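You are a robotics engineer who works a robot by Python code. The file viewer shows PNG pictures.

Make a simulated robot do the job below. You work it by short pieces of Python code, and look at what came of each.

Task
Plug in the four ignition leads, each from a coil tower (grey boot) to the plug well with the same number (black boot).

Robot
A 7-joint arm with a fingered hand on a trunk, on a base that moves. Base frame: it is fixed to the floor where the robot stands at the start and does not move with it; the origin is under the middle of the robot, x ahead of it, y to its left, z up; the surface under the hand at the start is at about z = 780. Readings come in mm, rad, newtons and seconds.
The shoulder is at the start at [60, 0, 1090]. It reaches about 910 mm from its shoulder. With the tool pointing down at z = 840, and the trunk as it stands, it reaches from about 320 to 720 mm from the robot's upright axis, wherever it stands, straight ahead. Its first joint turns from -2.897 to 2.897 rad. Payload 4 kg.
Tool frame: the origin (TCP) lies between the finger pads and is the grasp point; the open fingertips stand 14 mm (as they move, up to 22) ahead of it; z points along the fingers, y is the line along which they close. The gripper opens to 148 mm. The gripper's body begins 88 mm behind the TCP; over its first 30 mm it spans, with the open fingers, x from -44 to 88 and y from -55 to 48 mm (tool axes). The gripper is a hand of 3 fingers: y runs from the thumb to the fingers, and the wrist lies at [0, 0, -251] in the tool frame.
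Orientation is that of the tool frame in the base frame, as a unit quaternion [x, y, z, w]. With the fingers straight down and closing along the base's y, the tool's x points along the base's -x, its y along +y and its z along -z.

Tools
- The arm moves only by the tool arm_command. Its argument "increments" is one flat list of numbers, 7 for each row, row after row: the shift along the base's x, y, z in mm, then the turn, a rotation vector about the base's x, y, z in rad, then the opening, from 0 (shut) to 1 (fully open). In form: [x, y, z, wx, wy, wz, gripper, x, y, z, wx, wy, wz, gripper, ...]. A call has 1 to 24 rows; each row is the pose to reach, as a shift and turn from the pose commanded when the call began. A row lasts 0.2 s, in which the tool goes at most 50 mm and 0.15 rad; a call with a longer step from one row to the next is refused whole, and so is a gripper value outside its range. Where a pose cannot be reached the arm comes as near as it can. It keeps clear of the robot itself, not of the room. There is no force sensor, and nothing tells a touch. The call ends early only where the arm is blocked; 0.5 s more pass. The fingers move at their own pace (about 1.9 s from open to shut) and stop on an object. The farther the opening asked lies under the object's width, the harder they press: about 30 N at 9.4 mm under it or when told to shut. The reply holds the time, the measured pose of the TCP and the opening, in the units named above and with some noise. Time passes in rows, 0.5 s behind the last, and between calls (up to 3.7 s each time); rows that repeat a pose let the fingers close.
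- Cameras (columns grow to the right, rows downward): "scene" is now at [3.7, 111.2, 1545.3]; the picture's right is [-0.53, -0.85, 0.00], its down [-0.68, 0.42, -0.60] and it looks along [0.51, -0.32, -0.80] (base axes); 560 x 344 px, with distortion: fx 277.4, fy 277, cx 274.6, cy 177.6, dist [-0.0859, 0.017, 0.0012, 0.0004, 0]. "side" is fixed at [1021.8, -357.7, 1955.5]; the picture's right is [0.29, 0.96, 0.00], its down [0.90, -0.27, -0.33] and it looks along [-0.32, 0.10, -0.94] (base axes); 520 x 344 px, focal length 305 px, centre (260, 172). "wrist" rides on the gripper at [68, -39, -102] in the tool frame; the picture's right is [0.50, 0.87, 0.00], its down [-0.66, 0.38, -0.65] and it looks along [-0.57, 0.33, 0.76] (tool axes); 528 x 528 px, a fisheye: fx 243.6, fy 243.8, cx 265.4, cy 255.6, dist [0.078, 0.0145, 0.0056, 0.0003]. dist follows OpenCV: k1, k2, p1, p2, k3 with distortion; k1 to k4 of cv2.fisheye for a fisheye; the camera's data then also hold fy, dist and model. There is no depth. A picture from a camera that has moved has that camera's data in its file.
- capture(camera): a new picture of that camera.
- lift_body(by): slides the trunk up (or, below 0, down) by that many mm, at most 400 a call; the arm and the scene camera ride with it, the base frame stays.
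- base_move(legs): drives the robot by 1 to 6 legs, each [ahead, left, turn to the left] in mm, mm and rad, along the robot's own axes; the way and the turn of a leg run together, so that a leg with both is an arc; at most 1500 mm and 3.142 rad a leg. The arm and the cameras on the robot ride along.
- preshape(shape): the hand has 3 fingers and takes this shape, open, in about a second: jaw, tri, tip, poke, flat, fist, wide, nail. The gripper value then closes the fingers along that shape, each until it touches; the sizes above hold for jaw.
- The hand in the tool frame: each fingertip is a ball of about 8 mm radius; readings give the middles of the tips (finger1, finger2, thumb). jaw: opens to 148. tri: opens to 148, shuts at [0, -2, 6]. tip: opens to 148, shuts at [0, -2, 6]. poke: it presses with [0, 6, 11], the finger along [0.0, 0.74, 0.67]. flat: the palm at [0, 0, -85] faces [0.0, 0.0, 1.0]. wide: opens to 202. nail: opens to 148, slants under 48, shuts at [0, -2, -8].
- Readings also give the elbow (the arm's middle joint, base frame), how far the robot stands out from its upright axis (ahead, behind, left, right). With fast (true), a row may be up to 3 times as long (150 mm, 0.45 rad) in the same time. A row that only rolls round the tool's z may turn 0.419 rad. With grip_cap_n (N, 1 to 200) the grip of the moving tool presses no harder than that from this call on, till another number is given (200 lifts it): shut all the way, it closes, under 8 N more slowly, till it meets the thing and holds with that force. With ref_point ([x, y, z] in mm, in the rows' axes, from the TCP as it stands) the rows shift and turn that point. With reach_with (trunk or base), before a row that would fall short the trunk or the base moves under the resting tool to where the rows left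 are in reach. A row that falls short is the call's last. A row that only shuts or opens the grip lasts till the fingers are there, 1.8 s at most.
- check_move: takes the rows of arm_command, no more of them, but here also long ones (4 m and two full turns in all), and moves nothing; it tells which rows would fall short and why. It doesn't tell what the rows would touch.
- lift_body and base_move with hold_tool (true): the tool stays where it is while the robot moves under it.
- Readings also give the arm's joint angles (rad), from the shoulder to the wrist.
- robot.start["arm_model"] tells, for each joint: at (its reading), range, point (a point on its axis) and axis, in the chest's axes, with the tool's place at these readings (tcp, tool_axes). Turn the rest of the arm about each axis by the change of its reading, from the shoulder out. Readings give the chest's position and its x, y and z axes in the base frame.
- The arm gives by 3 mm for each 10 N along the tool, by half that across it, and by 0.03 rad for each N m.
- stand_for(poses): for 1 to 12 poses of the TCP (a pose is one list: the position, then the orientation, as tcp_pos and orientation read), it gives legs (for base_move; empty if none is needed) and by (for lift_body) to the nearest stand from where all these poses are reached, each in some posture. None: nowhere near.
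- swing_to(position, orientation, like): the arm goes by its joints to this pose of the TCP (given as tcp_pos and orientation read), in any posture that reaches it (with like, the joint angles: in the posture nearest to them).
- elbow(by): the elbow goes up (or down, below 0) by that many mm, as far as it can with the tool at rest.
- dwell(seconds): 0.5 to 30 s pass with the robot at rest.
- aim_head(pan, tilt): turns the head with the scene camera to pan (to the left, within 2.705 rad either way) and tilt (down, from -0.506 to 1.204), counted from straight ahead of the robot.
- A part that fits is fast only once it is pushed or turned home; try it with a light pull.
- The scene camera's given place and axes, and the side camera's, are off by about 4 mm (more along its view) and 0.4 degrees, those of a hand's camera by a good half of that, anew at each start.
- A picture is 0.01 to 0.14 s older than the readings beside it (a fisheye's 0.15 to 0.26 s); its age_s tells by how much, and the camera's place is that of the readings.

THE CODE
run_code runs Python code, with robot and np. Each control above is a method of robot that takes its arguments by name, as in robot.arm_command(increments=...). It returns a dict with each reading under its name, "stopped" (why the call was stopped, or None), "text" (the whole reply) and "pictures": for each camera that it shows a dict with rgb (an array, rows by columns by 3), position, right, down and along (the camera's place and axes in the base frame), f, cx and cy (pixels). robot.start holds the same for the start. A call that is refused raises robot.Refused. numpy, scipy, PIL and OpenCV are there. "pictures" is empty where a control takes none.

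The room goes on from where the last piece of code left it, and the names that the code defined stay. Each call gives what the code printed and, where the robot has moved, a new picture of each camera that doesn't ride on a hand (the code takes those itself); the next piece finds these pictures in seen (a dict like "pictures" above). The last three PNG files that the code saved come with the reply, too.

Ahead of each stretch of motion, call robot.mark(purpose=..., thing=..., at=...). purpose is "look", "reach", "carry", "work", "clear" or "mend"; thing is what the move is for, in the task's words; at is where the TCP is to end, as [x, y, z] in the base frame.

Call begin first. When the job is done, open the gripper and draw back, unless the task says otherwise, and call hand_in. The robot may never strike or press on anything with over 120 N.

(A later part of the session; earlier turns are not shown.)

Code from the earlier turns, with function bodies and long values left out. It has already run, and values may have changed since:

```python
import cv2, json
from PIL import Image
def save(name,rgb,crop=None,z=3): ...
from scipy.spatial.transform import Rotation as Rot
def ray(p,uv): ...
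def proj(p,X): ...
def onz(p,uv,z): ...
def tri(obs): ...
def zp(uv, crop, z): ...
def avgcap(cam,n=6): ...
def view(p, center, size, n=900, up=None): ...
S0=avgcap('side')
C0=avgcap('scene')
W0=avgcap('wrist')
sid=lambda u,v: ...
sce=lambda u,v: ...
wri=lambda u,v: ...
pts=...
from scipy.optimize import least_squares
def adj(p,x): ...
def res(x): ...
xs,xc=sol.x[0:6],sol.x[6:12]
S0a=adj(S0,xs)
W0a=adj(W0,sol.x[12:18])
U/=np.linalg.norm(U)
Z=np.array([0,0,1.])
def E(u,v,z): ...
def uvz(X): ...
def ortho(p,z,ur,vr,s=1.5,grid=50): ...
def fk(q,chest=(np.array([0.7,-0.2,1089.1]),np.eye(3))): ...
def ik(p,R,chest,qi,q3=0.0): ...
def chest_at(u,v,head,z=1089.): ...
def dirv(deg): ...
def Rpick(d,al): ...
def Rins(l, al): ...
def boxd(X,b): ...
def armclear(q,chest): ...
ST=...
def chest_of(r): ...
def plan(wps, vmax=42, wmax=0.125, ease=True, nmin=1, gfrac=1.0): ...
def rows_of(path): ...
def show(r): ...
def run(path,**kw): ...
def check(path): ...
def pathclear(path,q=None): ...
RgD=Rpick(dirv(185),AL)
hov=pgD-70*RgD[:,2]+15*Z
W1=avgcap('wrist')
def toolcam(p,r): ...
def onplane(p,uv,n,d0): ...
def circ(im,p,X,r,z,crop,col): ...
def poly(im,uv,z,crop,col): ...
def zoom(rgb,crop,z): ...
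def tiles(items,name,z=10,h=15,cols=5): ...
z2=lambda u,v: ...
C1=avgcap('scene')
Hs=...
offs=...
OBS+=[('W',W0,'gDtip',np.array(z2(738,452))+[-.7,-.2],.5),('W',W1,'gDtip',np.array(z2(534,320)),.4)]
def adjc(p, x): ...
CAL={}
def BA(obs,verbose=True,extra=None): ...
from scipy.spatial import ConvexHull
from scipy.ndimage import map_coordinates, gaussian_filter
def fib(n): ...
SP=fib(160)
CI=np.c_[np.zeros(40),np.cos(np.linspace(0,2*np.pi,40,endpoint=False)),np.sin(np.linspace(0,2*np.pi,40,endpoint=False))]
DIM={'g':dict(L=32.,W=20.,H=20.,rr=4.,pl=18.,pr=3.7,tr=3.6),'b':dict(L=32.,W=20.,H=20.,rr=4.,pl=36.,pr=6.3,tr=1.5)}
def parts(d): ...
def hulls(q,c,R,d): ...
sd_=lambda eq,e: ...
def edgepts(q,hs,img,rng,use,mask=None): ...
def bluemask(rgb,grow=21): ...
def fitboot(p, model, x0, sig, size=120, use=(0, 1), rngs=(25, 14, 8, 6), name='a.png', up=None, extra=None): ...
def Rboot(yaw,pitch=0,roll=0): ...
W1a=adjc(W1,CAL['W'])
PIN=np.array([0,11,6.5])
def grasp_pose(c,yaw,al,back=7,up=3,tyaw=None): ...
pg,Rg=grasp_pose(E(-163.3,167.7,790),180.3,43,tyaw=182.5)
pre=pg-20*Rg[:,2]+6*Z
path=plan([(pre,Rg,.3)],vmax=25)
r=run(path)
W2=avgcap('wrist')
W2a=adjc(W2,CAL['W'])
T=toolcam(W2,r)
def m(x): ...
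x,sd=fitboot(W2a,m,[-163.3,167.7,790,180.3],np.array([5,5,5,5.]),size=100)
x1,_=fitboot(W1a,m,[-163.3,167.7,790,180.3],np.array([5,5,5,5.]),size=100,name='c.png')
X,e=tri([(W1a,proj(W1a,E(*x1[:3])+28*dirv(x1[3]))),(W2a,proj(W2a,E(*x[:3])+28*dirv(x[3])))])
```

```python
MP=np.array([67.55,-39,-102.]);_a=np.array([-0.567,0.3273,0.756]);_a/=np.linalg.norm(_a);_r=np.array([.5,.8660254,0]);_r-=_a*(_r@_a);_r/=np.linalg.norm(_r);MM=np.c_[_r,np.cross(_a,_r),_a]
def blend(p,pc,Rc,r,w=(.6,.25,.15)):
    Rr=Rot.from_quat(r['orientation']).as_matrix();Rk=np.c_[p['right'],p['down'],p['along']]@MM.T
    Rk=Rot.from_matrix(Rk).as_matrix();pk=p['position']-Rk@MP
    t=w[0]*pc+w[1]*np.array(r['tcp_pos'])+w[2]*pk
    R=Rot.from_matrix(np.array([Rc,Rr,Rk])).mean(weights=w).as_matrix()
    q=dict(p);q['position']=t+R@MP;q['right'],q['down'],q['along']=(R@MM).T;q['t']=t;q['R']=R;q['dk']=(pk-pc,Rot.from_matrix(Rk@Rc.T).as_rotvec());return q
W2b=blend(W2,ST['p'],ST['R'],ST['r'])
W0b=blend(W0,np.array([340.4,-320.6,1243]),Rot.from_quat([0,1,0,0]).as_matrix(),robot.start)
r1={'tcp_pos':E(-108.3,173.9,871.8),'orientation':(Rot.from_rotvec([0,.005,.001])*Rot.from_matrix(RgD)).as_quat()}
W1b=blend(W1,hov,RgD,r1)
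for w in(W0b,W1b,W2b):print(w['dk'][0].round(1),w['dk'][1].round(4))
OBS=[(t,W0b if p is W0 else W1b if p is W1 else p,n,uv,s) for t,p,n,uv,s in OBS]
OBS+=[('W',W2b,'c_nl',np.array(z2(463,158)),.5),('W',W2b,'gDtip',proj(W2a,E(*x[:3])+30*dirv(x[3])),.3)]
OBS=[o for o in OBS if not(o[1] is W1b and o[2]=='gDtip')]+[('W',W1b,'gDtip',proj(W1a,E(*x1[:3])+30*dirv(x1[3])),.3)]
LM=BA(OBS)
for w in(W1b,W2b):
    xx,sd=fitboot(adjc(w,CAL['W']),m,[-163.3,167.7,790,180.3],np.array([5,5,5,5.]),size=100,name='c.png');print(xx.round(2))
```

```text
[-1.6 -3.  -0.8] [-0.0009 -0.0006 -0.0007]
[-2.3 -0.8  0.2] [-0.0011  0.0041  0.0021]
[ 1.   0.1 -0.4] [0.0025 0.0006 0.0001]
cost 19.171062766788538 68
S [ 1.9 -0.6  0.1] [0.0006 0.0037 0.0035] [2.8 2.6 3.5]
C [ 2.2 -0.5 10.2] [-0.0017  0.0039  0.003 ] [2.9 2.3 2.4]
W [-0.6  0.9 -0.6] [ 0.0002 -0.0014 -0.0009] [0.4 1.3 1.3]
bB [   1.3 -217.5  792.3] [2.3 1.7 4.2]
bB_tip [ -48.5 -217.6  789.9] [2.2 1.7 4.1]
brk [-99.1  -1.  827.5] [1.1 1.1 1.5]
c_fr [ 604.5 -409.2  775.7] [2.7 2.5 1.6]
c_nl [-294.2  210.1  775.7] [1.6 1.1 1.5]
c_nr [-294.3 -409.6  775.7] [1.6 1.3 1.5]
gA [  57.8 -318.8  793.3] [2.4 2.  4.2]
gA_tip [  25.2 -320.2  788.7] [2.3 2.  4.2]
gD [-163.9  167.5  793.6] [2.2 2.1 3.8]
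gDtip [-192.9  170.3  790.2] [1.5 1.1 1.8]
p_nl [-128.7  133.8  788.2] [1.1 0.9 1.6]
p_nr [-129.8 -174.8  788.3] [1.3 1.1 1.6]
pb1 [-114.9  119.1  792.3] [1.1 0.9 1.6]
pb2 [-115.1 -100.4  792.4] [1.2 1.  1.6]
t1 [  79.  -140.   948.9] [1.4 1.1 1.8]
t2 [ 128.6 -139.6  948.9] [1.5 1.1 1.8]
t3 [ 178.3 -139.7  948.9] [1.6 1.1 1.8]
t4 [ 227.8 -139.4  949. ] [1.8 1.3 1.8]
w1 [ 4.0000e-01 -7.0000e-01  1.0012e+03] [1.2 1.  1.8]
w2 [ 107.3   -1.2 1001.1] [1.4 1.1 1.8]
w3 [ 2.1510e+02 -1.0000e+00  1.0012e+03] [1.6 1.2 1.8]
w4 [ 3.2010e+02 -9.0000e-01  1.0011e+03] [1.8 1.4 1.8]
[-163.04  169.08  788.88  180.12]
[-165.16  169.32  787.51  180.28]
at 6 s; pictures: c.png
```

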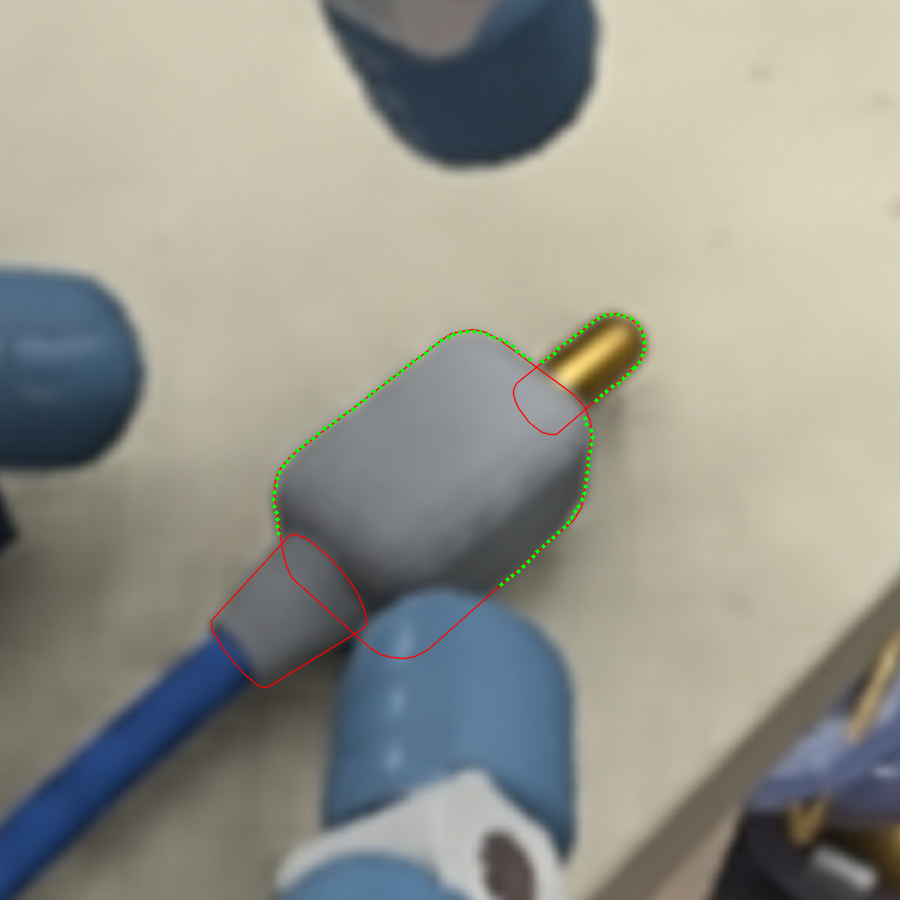

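```python
def wpic(n=5):
    p=avgcap('wrist',n);b=blend(p,ST['p'],ST['R'],ST['r']);a=adjc(b,CAL['W']);a['raw']=b;return a
pg,Rg=grasp_pose(E(-164.5,169.6,789),180.3,43,tyaw=182.5)
path=plan([(pg,Rg,.3)],vmax=14)+[(pg,Rg,.06)]
r=run(path)
W3=wpic();save('b.png',W3['rgb'],(150,130,400,330),4)
def m6(x): return E(x[0],x[1],x[2]),Rboot(x[3],x[4],x[5]),DIM['g']
xx,sd=fitboot(W3,m6,[-164.5,169.6,789,180.3,0,0],np.array([3,3,3,5.,5,5]),size=90);print(xx.round(2),sd.round(2))
```

```text
t 8.0 stopped None tcp uvz [-160.2  168.6  804.6] err [ 0.1 -0.9  0.1] [ 0.    -0.     0.004] w 23.3 [[16.8, 5.5, 3.9], [-15.2, 5.5, 4.2], [0.4, -10.2, 1.2]] 
  q [0.138, 1.272, 0.358, 1.073, -0.08, 1.614, 0.389] elbow [-212.   46. 1158.] chestz 1093.2
[-164.69  169.52  792.74  180.39    3.93    2.47] [0.22 0.34 0.55 0.51 0.72 1.81]
at 8 s; pictures: scene, side, b.png, a.png
```

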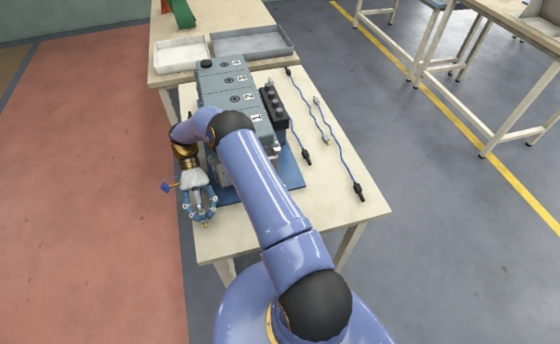

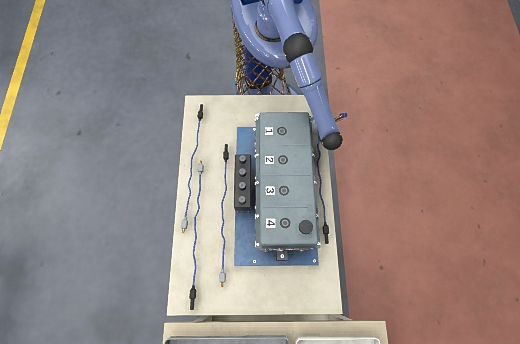

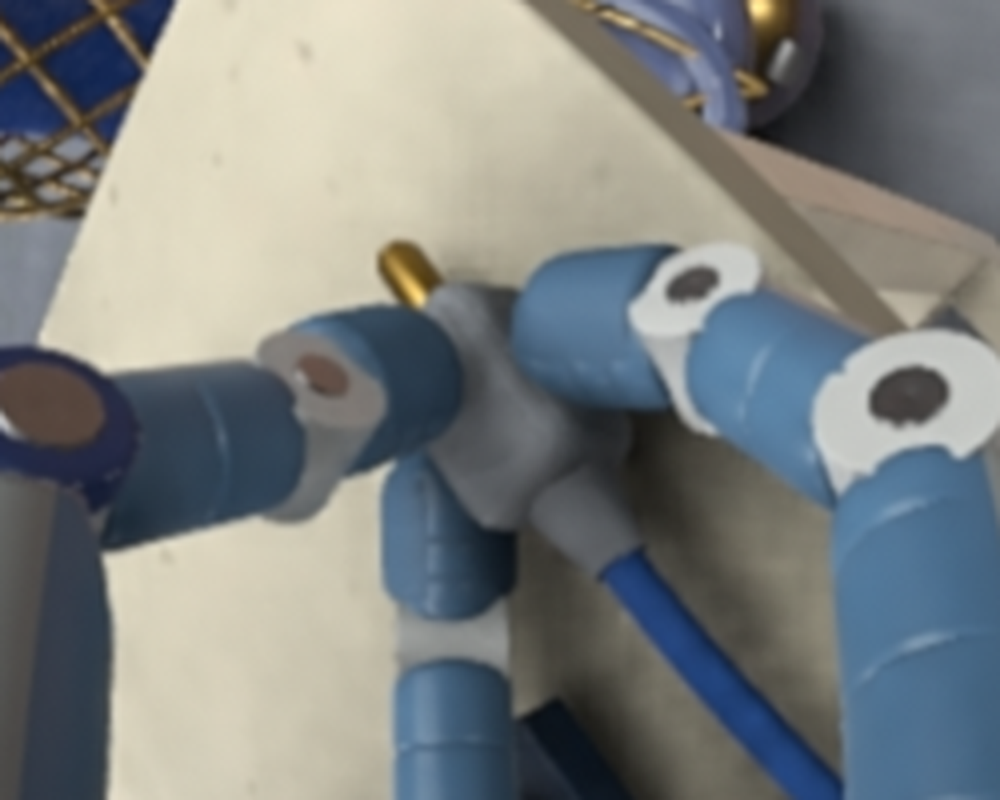

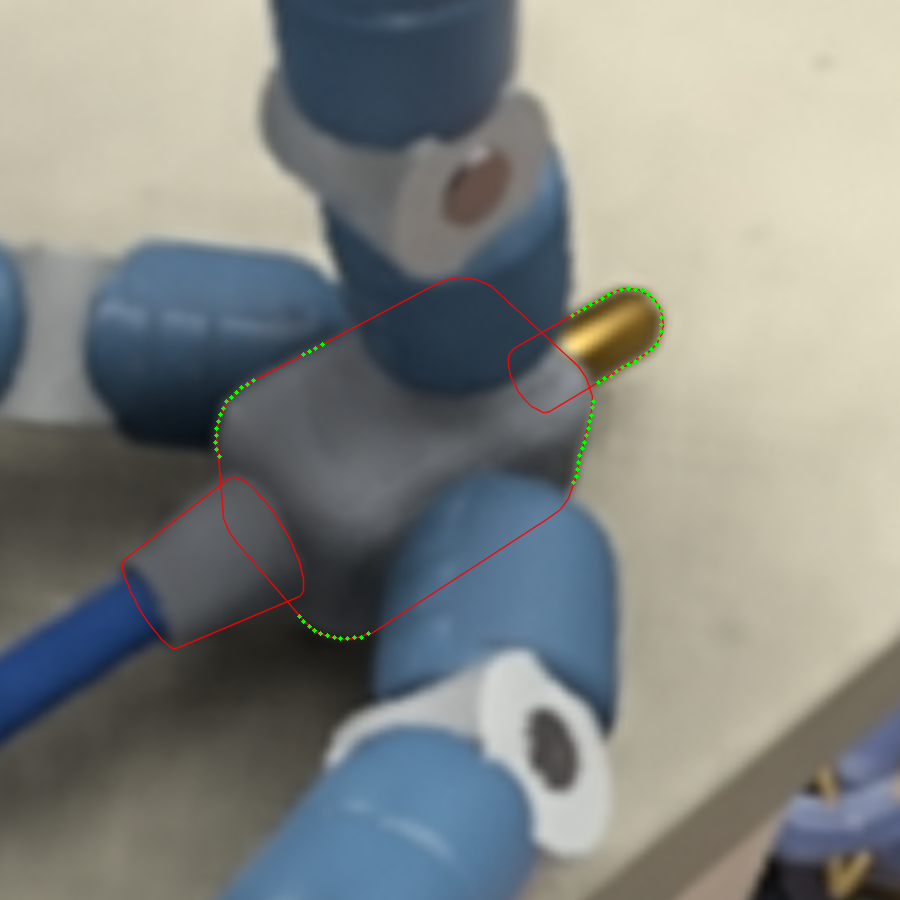

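```python
def inhand(w,kind,x0=None,name='a.png',sig=(1.0,3,3,6,6,4),use=(0,1),rngs=(25,14,8,6),size=None):
    # boot pose in the tool frame: centre xyz, pitch angle alpha, yaw, roll
    t,Rt=w['t'],w['R']
    def Rb(x):
        a=np.radians(x[3]);ex=np.array([0,-np.sin(a),np.cos(a)]);ez=np.array([0,-np.cos(a),-np.sin(a)])
        return np.c_[ex,np.cross(ez,ex),ez]@Rot.from_euler('ZX',[x[4],x[5]],degrees=True).as_matrix()
    mm=lambda x:(t+Rt@x[:3],Rt@Rb(x),DIM[kind])
    x,sd=fitboot(w,mm,x0,np.array(sig,float),size=size or (90 if kind=='g' else 115),name=name,use=use,rngs=rngs,up=-Rt[:,2])
    d=DIM[kind];tip=x[:3]+Rb(x)[:,0]*(d['L']/2+d['pl'])
    print('in hand',x.round(2),'sd',sd.round(2),'tip',tip.round(2))
    return dict(x=x,c=x[:3],R=Rb(x),tip=tip)
c0=W3['R'].T@(E(*xx[:3])-W3['t']);print(c0)
H3=inhand(W3,'g',[.5,c0[1],c0[2],40,0,0],name='c.png')
robot.mark(purpose='carry',thing='grey boot of the first lead',at=list(E(79,-140,972)))
r=run(plan([(pg+55*Z-4*U,Rg,.06)],vmax=25))
W4=wpic();H4=inhand(W4,'g',np.r_[.5,H3['x'][1:4],0,0]);save('b.png',W4['rgb'],None,2)
```

```text
[ 0.65369447  5.56039289 11.3033186 ]
in hand [ 0.75  5.48 11.16 38.82 -2.02  2.14] sd [0.32 0.26 0.53 0.71 0.5  1.82] tip [  1.94 -15.64  37.4 ]
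t 9.3 stopped None tcp uvz [-164.3  170.7  859.6] err [-0.   1.2  0.1] [ 0.    -0.     0.004] w 23.5 [[16.0, 6.2, 4.2], [-15.2, 5.5, 4.2], [0.4, -10.2, 1.2]] 
  q [0.152, 1.143, 0.37, 1.155, -0.052, 1.656, 0.407] elbow [-223.   41. 1201.] chestz 1093.2
in hand [ 0.11  6.27 11.82 37.66 -2.74  1.17] sd [0.37 0.37 0.67 0.9  0.52 1.86] tip [  1.72 -14.3   38.46]
at 11 s; pictures: scene, side, c.png, a.png, b.png
```

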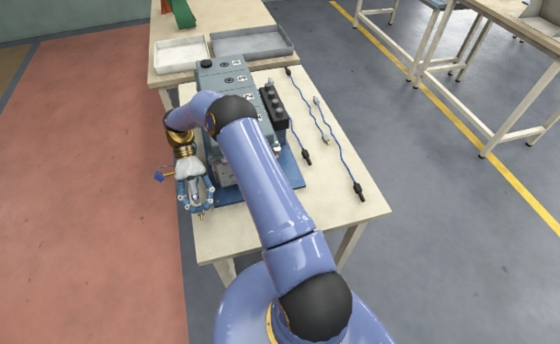

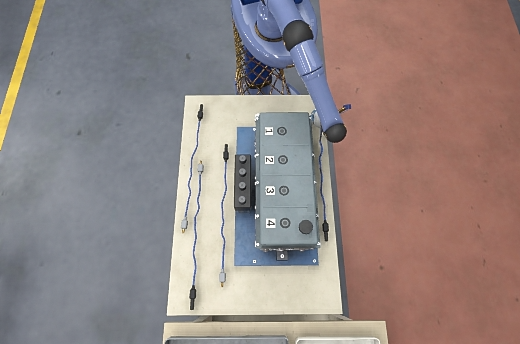

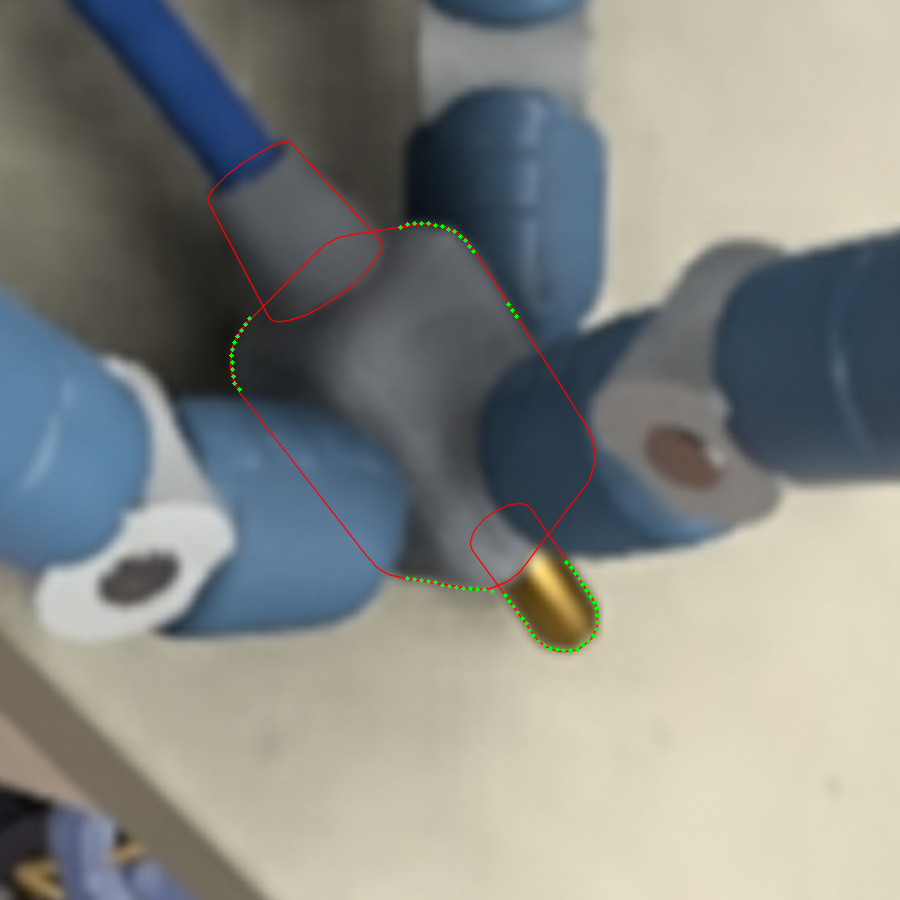

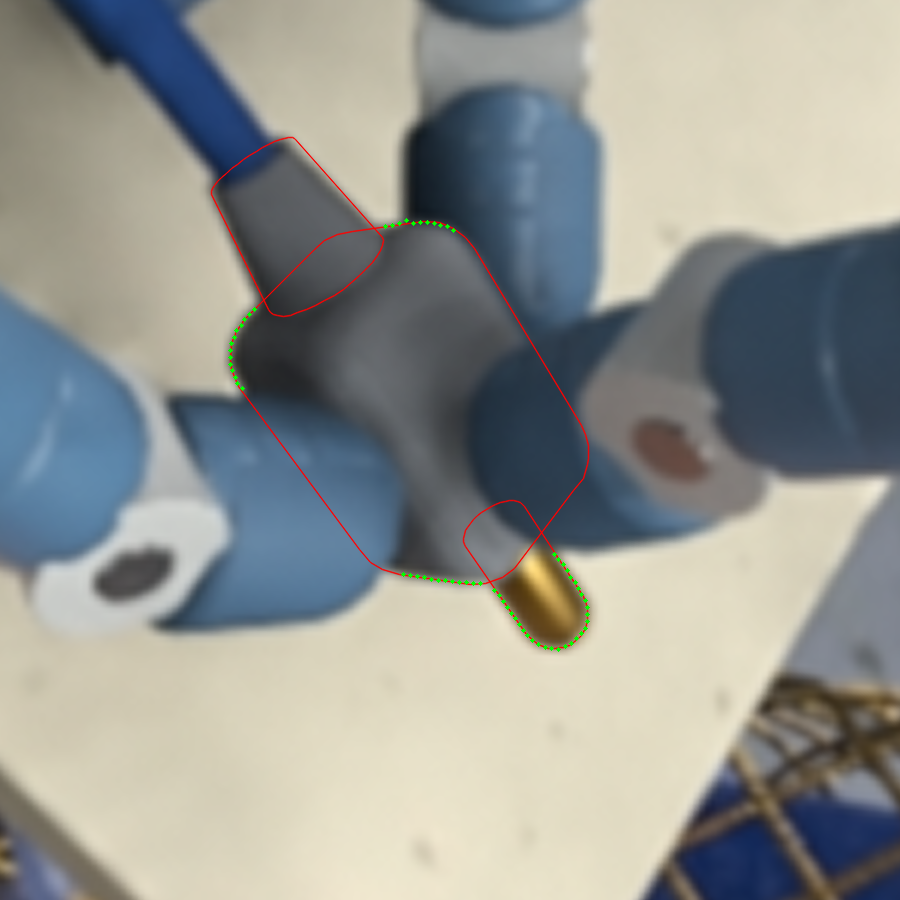

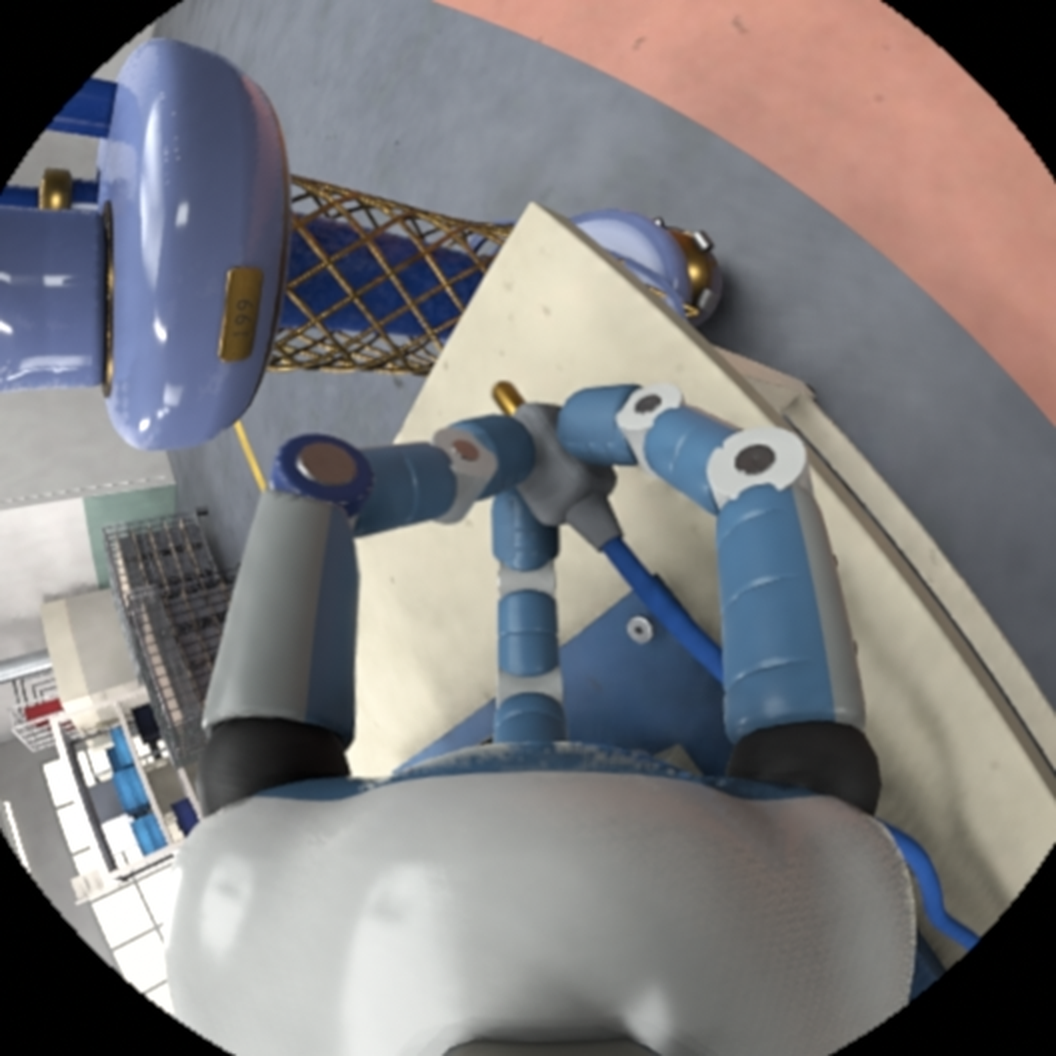

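```python
def RI(l,lean): return Rins(dirv(l),lean)
g=.06
wp=[(E(-170,168,1030),RI(183,-40),g),(E(-180,150,1180),RI(205,-10),g),(E(-185,125,1255),RI(245,10),g),(E(-185,100,1285),RI(285,20),g)]
path=plan(wp,vmax=36,wmax=.11);check(path);pathclear(path)
```

```text
26 rows every row is in reach
fingertips at the last pose, as now bent (base frame): [[415.0, 17.0, 1283.0], [446.0, 15.0, 1283.0], [431.0, 1.0, 1281.0]]
0 [-165.  169.  879.] [ 0.16  1.09  0.37  1.19 -0.04  1.66  0.41] 0.0 {'upper': 269, 'fore': 97, 'hand': 67, 'cam': 139}
2 [-167.  169.  949.] [ 0.16  0.93  0.37  1.25 -0.01  1.71  0.42] 0.0 {'upper': 325, 'fore': 155, 'hand': 83, 'cam': 161}
4 [-169.  168. 1018.] [0.16 0.78 0.37 1.26 0.02 1.79 0.43] 0.0 {'upper': 372, 'fore': 225, 'hand': 124, 'cam': 198}
6 [-173.  165. 1079.] [ 0.14  0.6   0.37  1.3  -0.01  1.79  0.35] 0.0 {'upper': 403, 'fore': 306, 'hand': 185, 'cam': 250}
8 [-176.  159. 1132.] [ 0.14  0.43  0.37  1.34 -0.04  1.76  0.23] 0.0 {'upper': 403, 'fore': 376, 'hand': 243, 'cam': 300}
10 [-180.  151. 1174.] [ 0.15  0.27  0.37  1.4  -0.07  1.7   0.09] 0.0 {'upper': 403, 'fore': 432, 'hand': 290, 'cam': 339}
12 [-182.  145. 1202.] [ 0.18  0.18  0.37  1.42 -0.05  1.66 -0.12] 0.0 {'upper': 403, 'fore': 465, 'hand': 319, 'cam': 364}
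14 [-183.  138. 1225.] [ 0.23  0.1   0.37  1.44 -0.01  1.63 -0.36] 0.0 {'upper': 403, 'fore': 490, 'hand': 342, 'cam': 383}
16 [-185.  131. 1243.] [ 0.3   0.03  0.37  1.46  0.06  1.59 -0.62] 0.0 {'upper': 403, 'fore': 509, 'hand': 360, 'cam': 396}
18 [-185.  124. 1257.] [ 0.39 -0.01  0.37  1.47  0.15  1.57 -0.89] 0.0 {'upper': 403, 'fore': 522, 'hand': 372, 'cam': 404}
20 [-185.  117. 1269.] [ 0.45  0.    0.37  1.42  0.22  1.63 -1.14] 0.0 {'upper': 403, 'fore': 528, 'hand': 381, 'cam': 408}
22 [-185.  109. 1278.] [ 0.5   0.04  0.37  1.37  0.28  1.7  -1.38] 0.0 {'upper': 403, 'fore': 530, 'hand': 387, 'cam': 409}
24 [-185.  102. 1284.] [ 0.53  0.08  0.37  1.31  0.32  1.78 -1.6 ] 0.0 {'upper': 403, 'fore': 527, 'hand': 390, 'cam': 404}
25 [-185.  100. 1285.] [ 0.54  0.09  0.37  1.3   0.32  1.79 -1.64] 0.0 {'upper': 403, 'fore': 526, 'hand': 390, 'cam': 402}
at 11 s; pictures: scene, side
```

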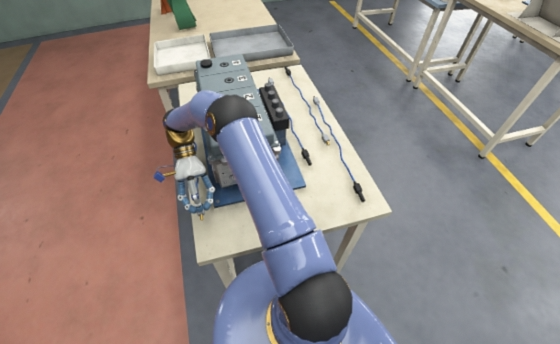

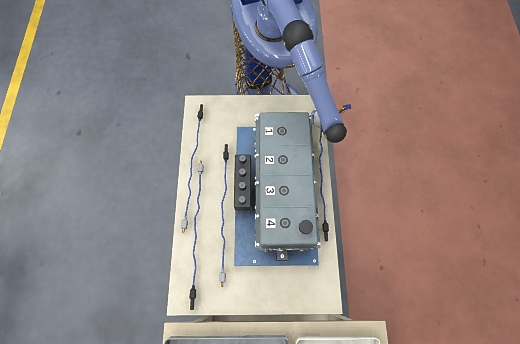

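```python
wp=[(E(-170,168,1030),RI(183,-40),g),(E(-180,158,1180),RI(205,-10),g),(E(-185,140,1255),RI(245,10),g),(E(-185,115,1285),RI(285,20),g)]
path=plan(wp,vmax=40,wmax=.125);print(len(path))
r=run(path)
W5=wpic();H5=inhand(W5,'g',H4['x']);save('b.png',W5['rgb'],None,2)
save('c.png',avgcap('side',3)['rgb'],(230,0,420,190),5)
```

```text
23
t 16.3 stopped None tcp uvz [-184.7  115.3 1284.2] err [ 0.3  0.3 -0.8] [-0.003 -0.003  0.   ] w 20.9 [[15.3, 6.7, 3.1], [-15.2, 5.5, 4.2], [0.0, -9.3, 2.1]] 
  q [0.536, 0.099, 0.419, 1.281, 0.312, 1.787, -1.599] elbow [-469.  -17. 1423.] chestz 1088.8
in hand [ 0.2   6.69 12.14 36.24 -3.1   1.08] sd [0.48 0.52 1.02 1.09 0.53 2.19] tip [  2.02 -13.21  39.28]
at 24 s; pictures: scene, side, a.png, b.png, c.png
```

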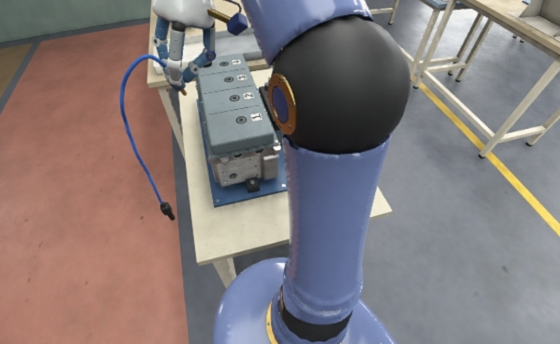

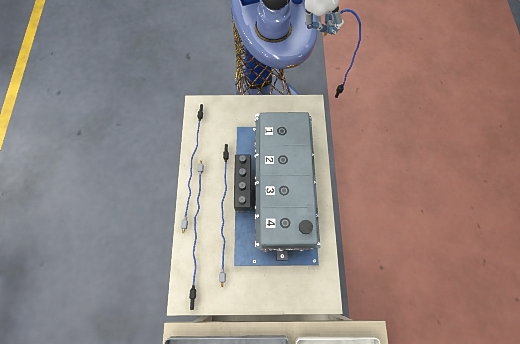

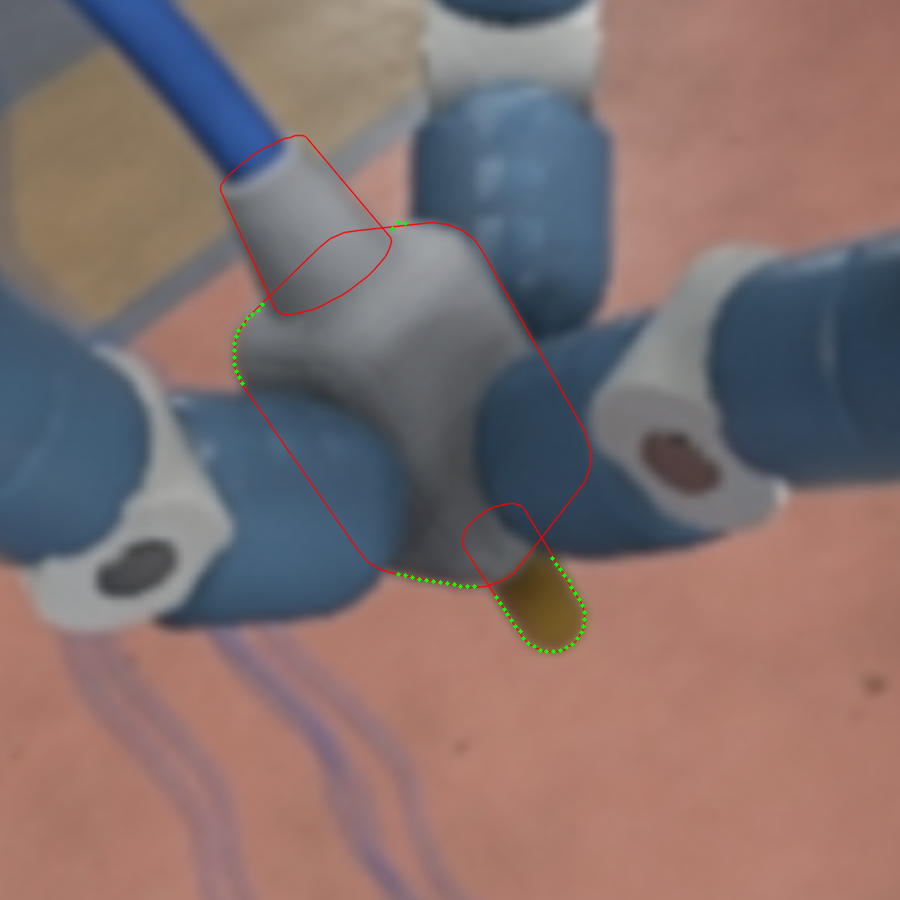

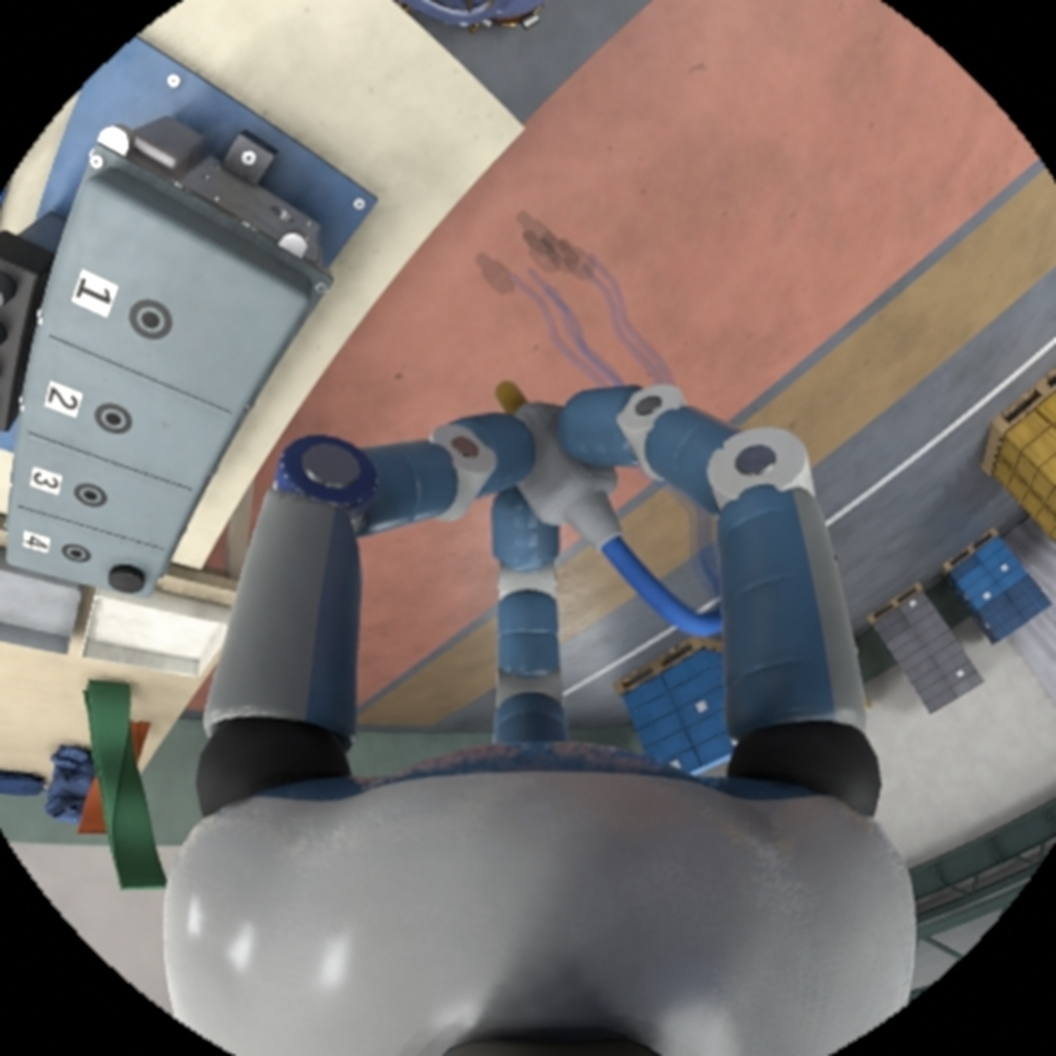

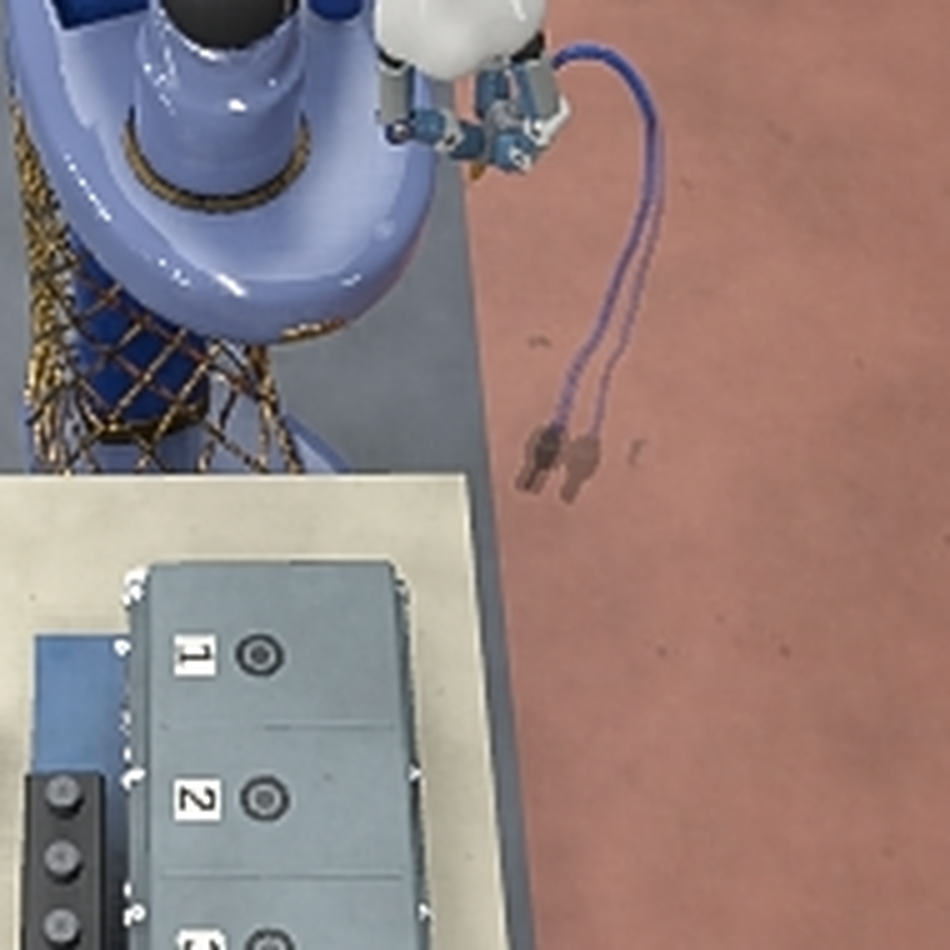

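```python
Cc=adjc(C1,CAL['C']);Sc=adjc(S0,CAL['S'])
for uv in[(340,12),(480,160),(555,235),(483,157),(420,80)]:print(uvz(onz(Cc,uv,0)).round(0))
a=ortho(adjc(W0b,CAL['W']),0,(-1500,900),(-1700,300),.4,200);b=ortho(Sc,0,(-1500,900),(-1700,300),.4,200)
Image.fromarray(np.hstack([a,b])).save('a.png')
def legs_to(wps,r=None):
    r=r or ST['r'];x,y,h=r['robot x, y, heading'];cur=np.array([x,y,0.]);out=[]
    for u,v,hd in wps:
        t=E(u,v,0);h2=np.arctan2(U[1],U[0])+np.radians(hd);th=h2-h
        d=Rot.from_rotvec([0,0,-h]).apply(t-cur)[:2]
        Vm=np.eye(2) if abs(th)<1e-6 else np.array([[np.sin(th),-(1-np.cos(th))],[1-np.cos(th),np.sin(th)]])/th
        al=np.linalg.solve(Vm,d);out.append([round(float(al[0]),1),round(float(al[1]),1),round(float(th),4)]);cur=t;h=h2
    return out
legs=legs_to([(-640,-470,20),(-330,-765,65),(90,-722,90)]);print(legs)
print(onz(Sc,(339,91),900),tri([(adjc(seen['side'],CAL['S']),(339,91)),(adjc(seen['scene'],CAL['C']),(166,209))]))
```

```text
[ 2977. -1861.     0.]
[  239. -1808.     0.]
[ -435. -1864.     0.]
[  258. -1855.     0.]
[ 1283. -1965.     0.]
[[-183.0, -401.8, 0.0571], [30.0, -438.1, 0.7854], [133.9, -403.9, 0.4363]]
[431.40484297 161.56855681 900.        ] (array([452.15138075, 146.5317782 , 936.44763541]), [2.7, 2.7])
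at 24 s; pictures: a.png
```

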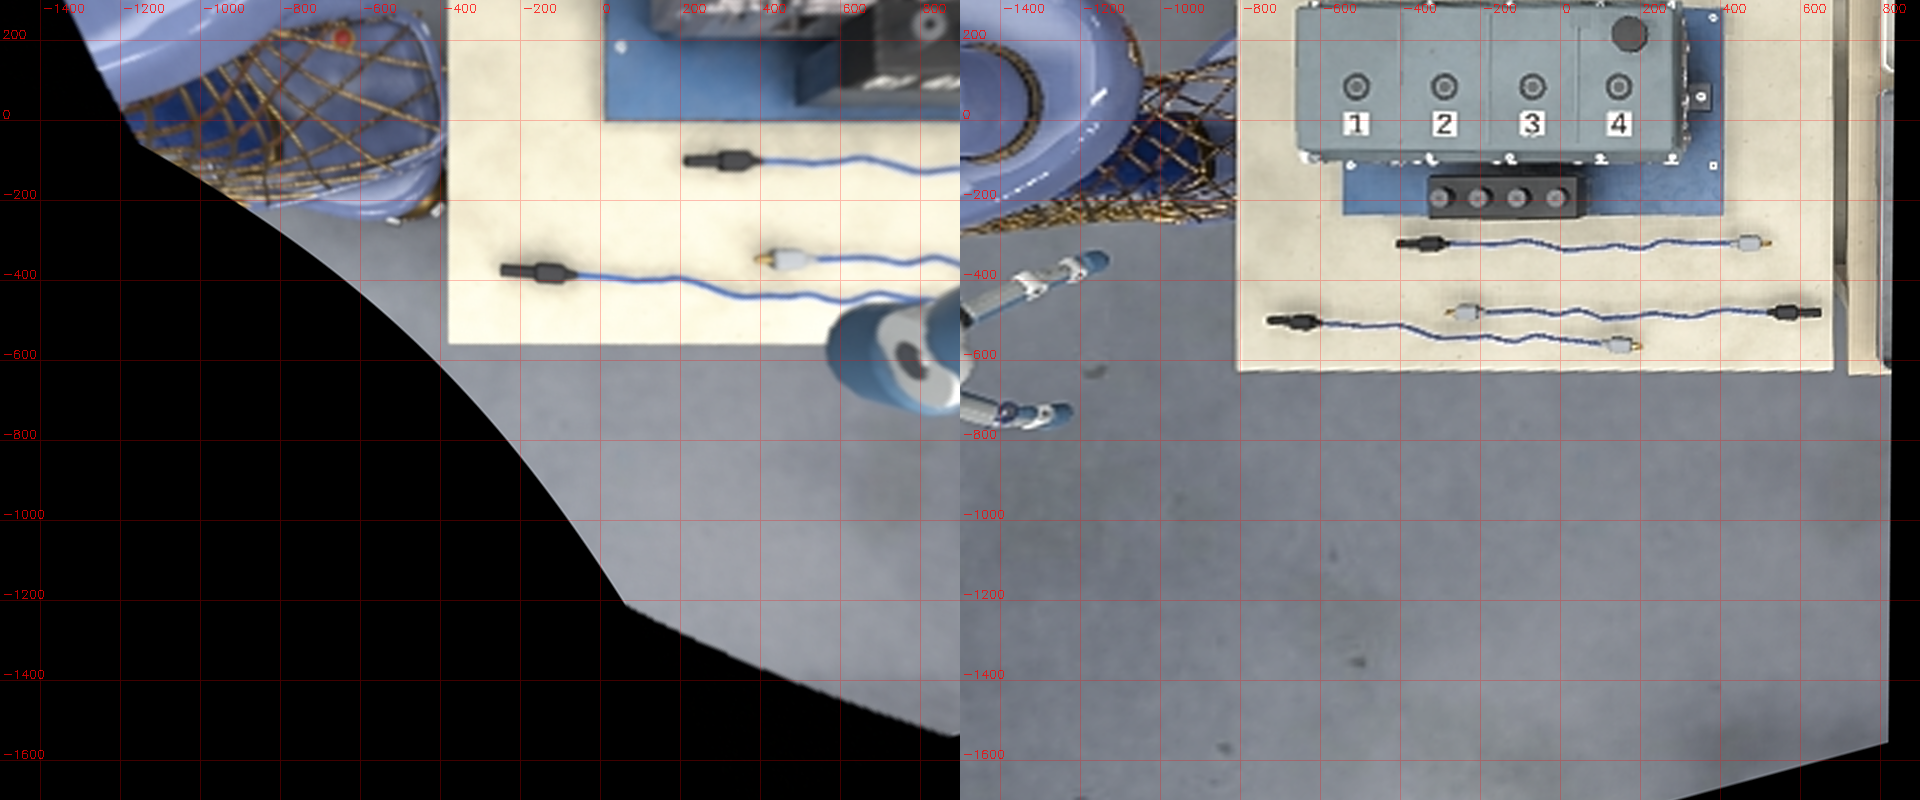

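```python
robot.mark(purpose='carry',thing='first lead, to the coil pack side',at=list(E(66,-289,1285)))
r=robot.base_move(legs=legs)
print(r['text'])
r=robot.aim_head(pan=-0.08,tilt=0.92)
def resync(r):
    ST['p']=np.array(r['tcp_pos'],float);ST['R']=Rot.from_quat(r['orientation']).as_matrix();show(r)
resync(r);print(uvz(r['chest position']),r['robot x, y, heading'],r['stands out'])
C2=robot.capture(camera='scene')['pictures']['scene'];save('a.png',C2['rgb'],None,3)
v=view(adjc(C2,CAL['C']),E(153,-165,915),280);save('b.png',v['rgb'],None,1)
W6=wpic(1);save('c.png',W6['rgb'],None,2)
```

```text
clock: 32.9
tcp_pos: [558.4, -432.6, 1284.5]
orientation: [-0.578, 0.798, 0.141, -0.1]
width: 20.6
shape: jaw
fingertips: [[15.9, 6.0, 4.1], [-15.2, 5.5, 4.2], [0.7, -10.3, 3.1]]
joint angles: [0.534, 0.099, 0.419, 1.281, 0.312, 1.787, -1.597]
elbow: [509.7, -744.0, 1423.6]
trunk travel left (down, up): [-525.0, 65.0]
robot x, y, heading: [455.7, -858.1, 1.279]
stands out: [493.0, 326.0, 312.0, 295.0]
chest position: [456.1, -856.0, 1088.8]
chest axes: [[0.2877, 0.9577, -0.0001], [-0.9577, 0.2877, 0.0002], [0.0002, 0.0001, 1.0]]
head pan, tilt: [-0.559, 0.923]
t 34.6 stopped None tcp uvz [  61.3 -288.7 1283.1] err [0. 0. 0.] [0. 0. 0.] w 20.2 [[15.9, 6.0, 4.1], [-15.2, 5.5, 4.2], [0.7, -10.3, 3.1]] 
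  q [0.534, 0.099, 0.419, 1.281, 0.312, 1.787, -1.597] elbow [ 105. -600. 1424.] chestz 1089.6
[  82.51476372 -722.36785772 1089.6       ] [455.2, -858.2, 1.279] [493.0, 325.0, 328.0, 295.0]
at 36 s; pictures: scene, side, a.png, b.png, c.png
```

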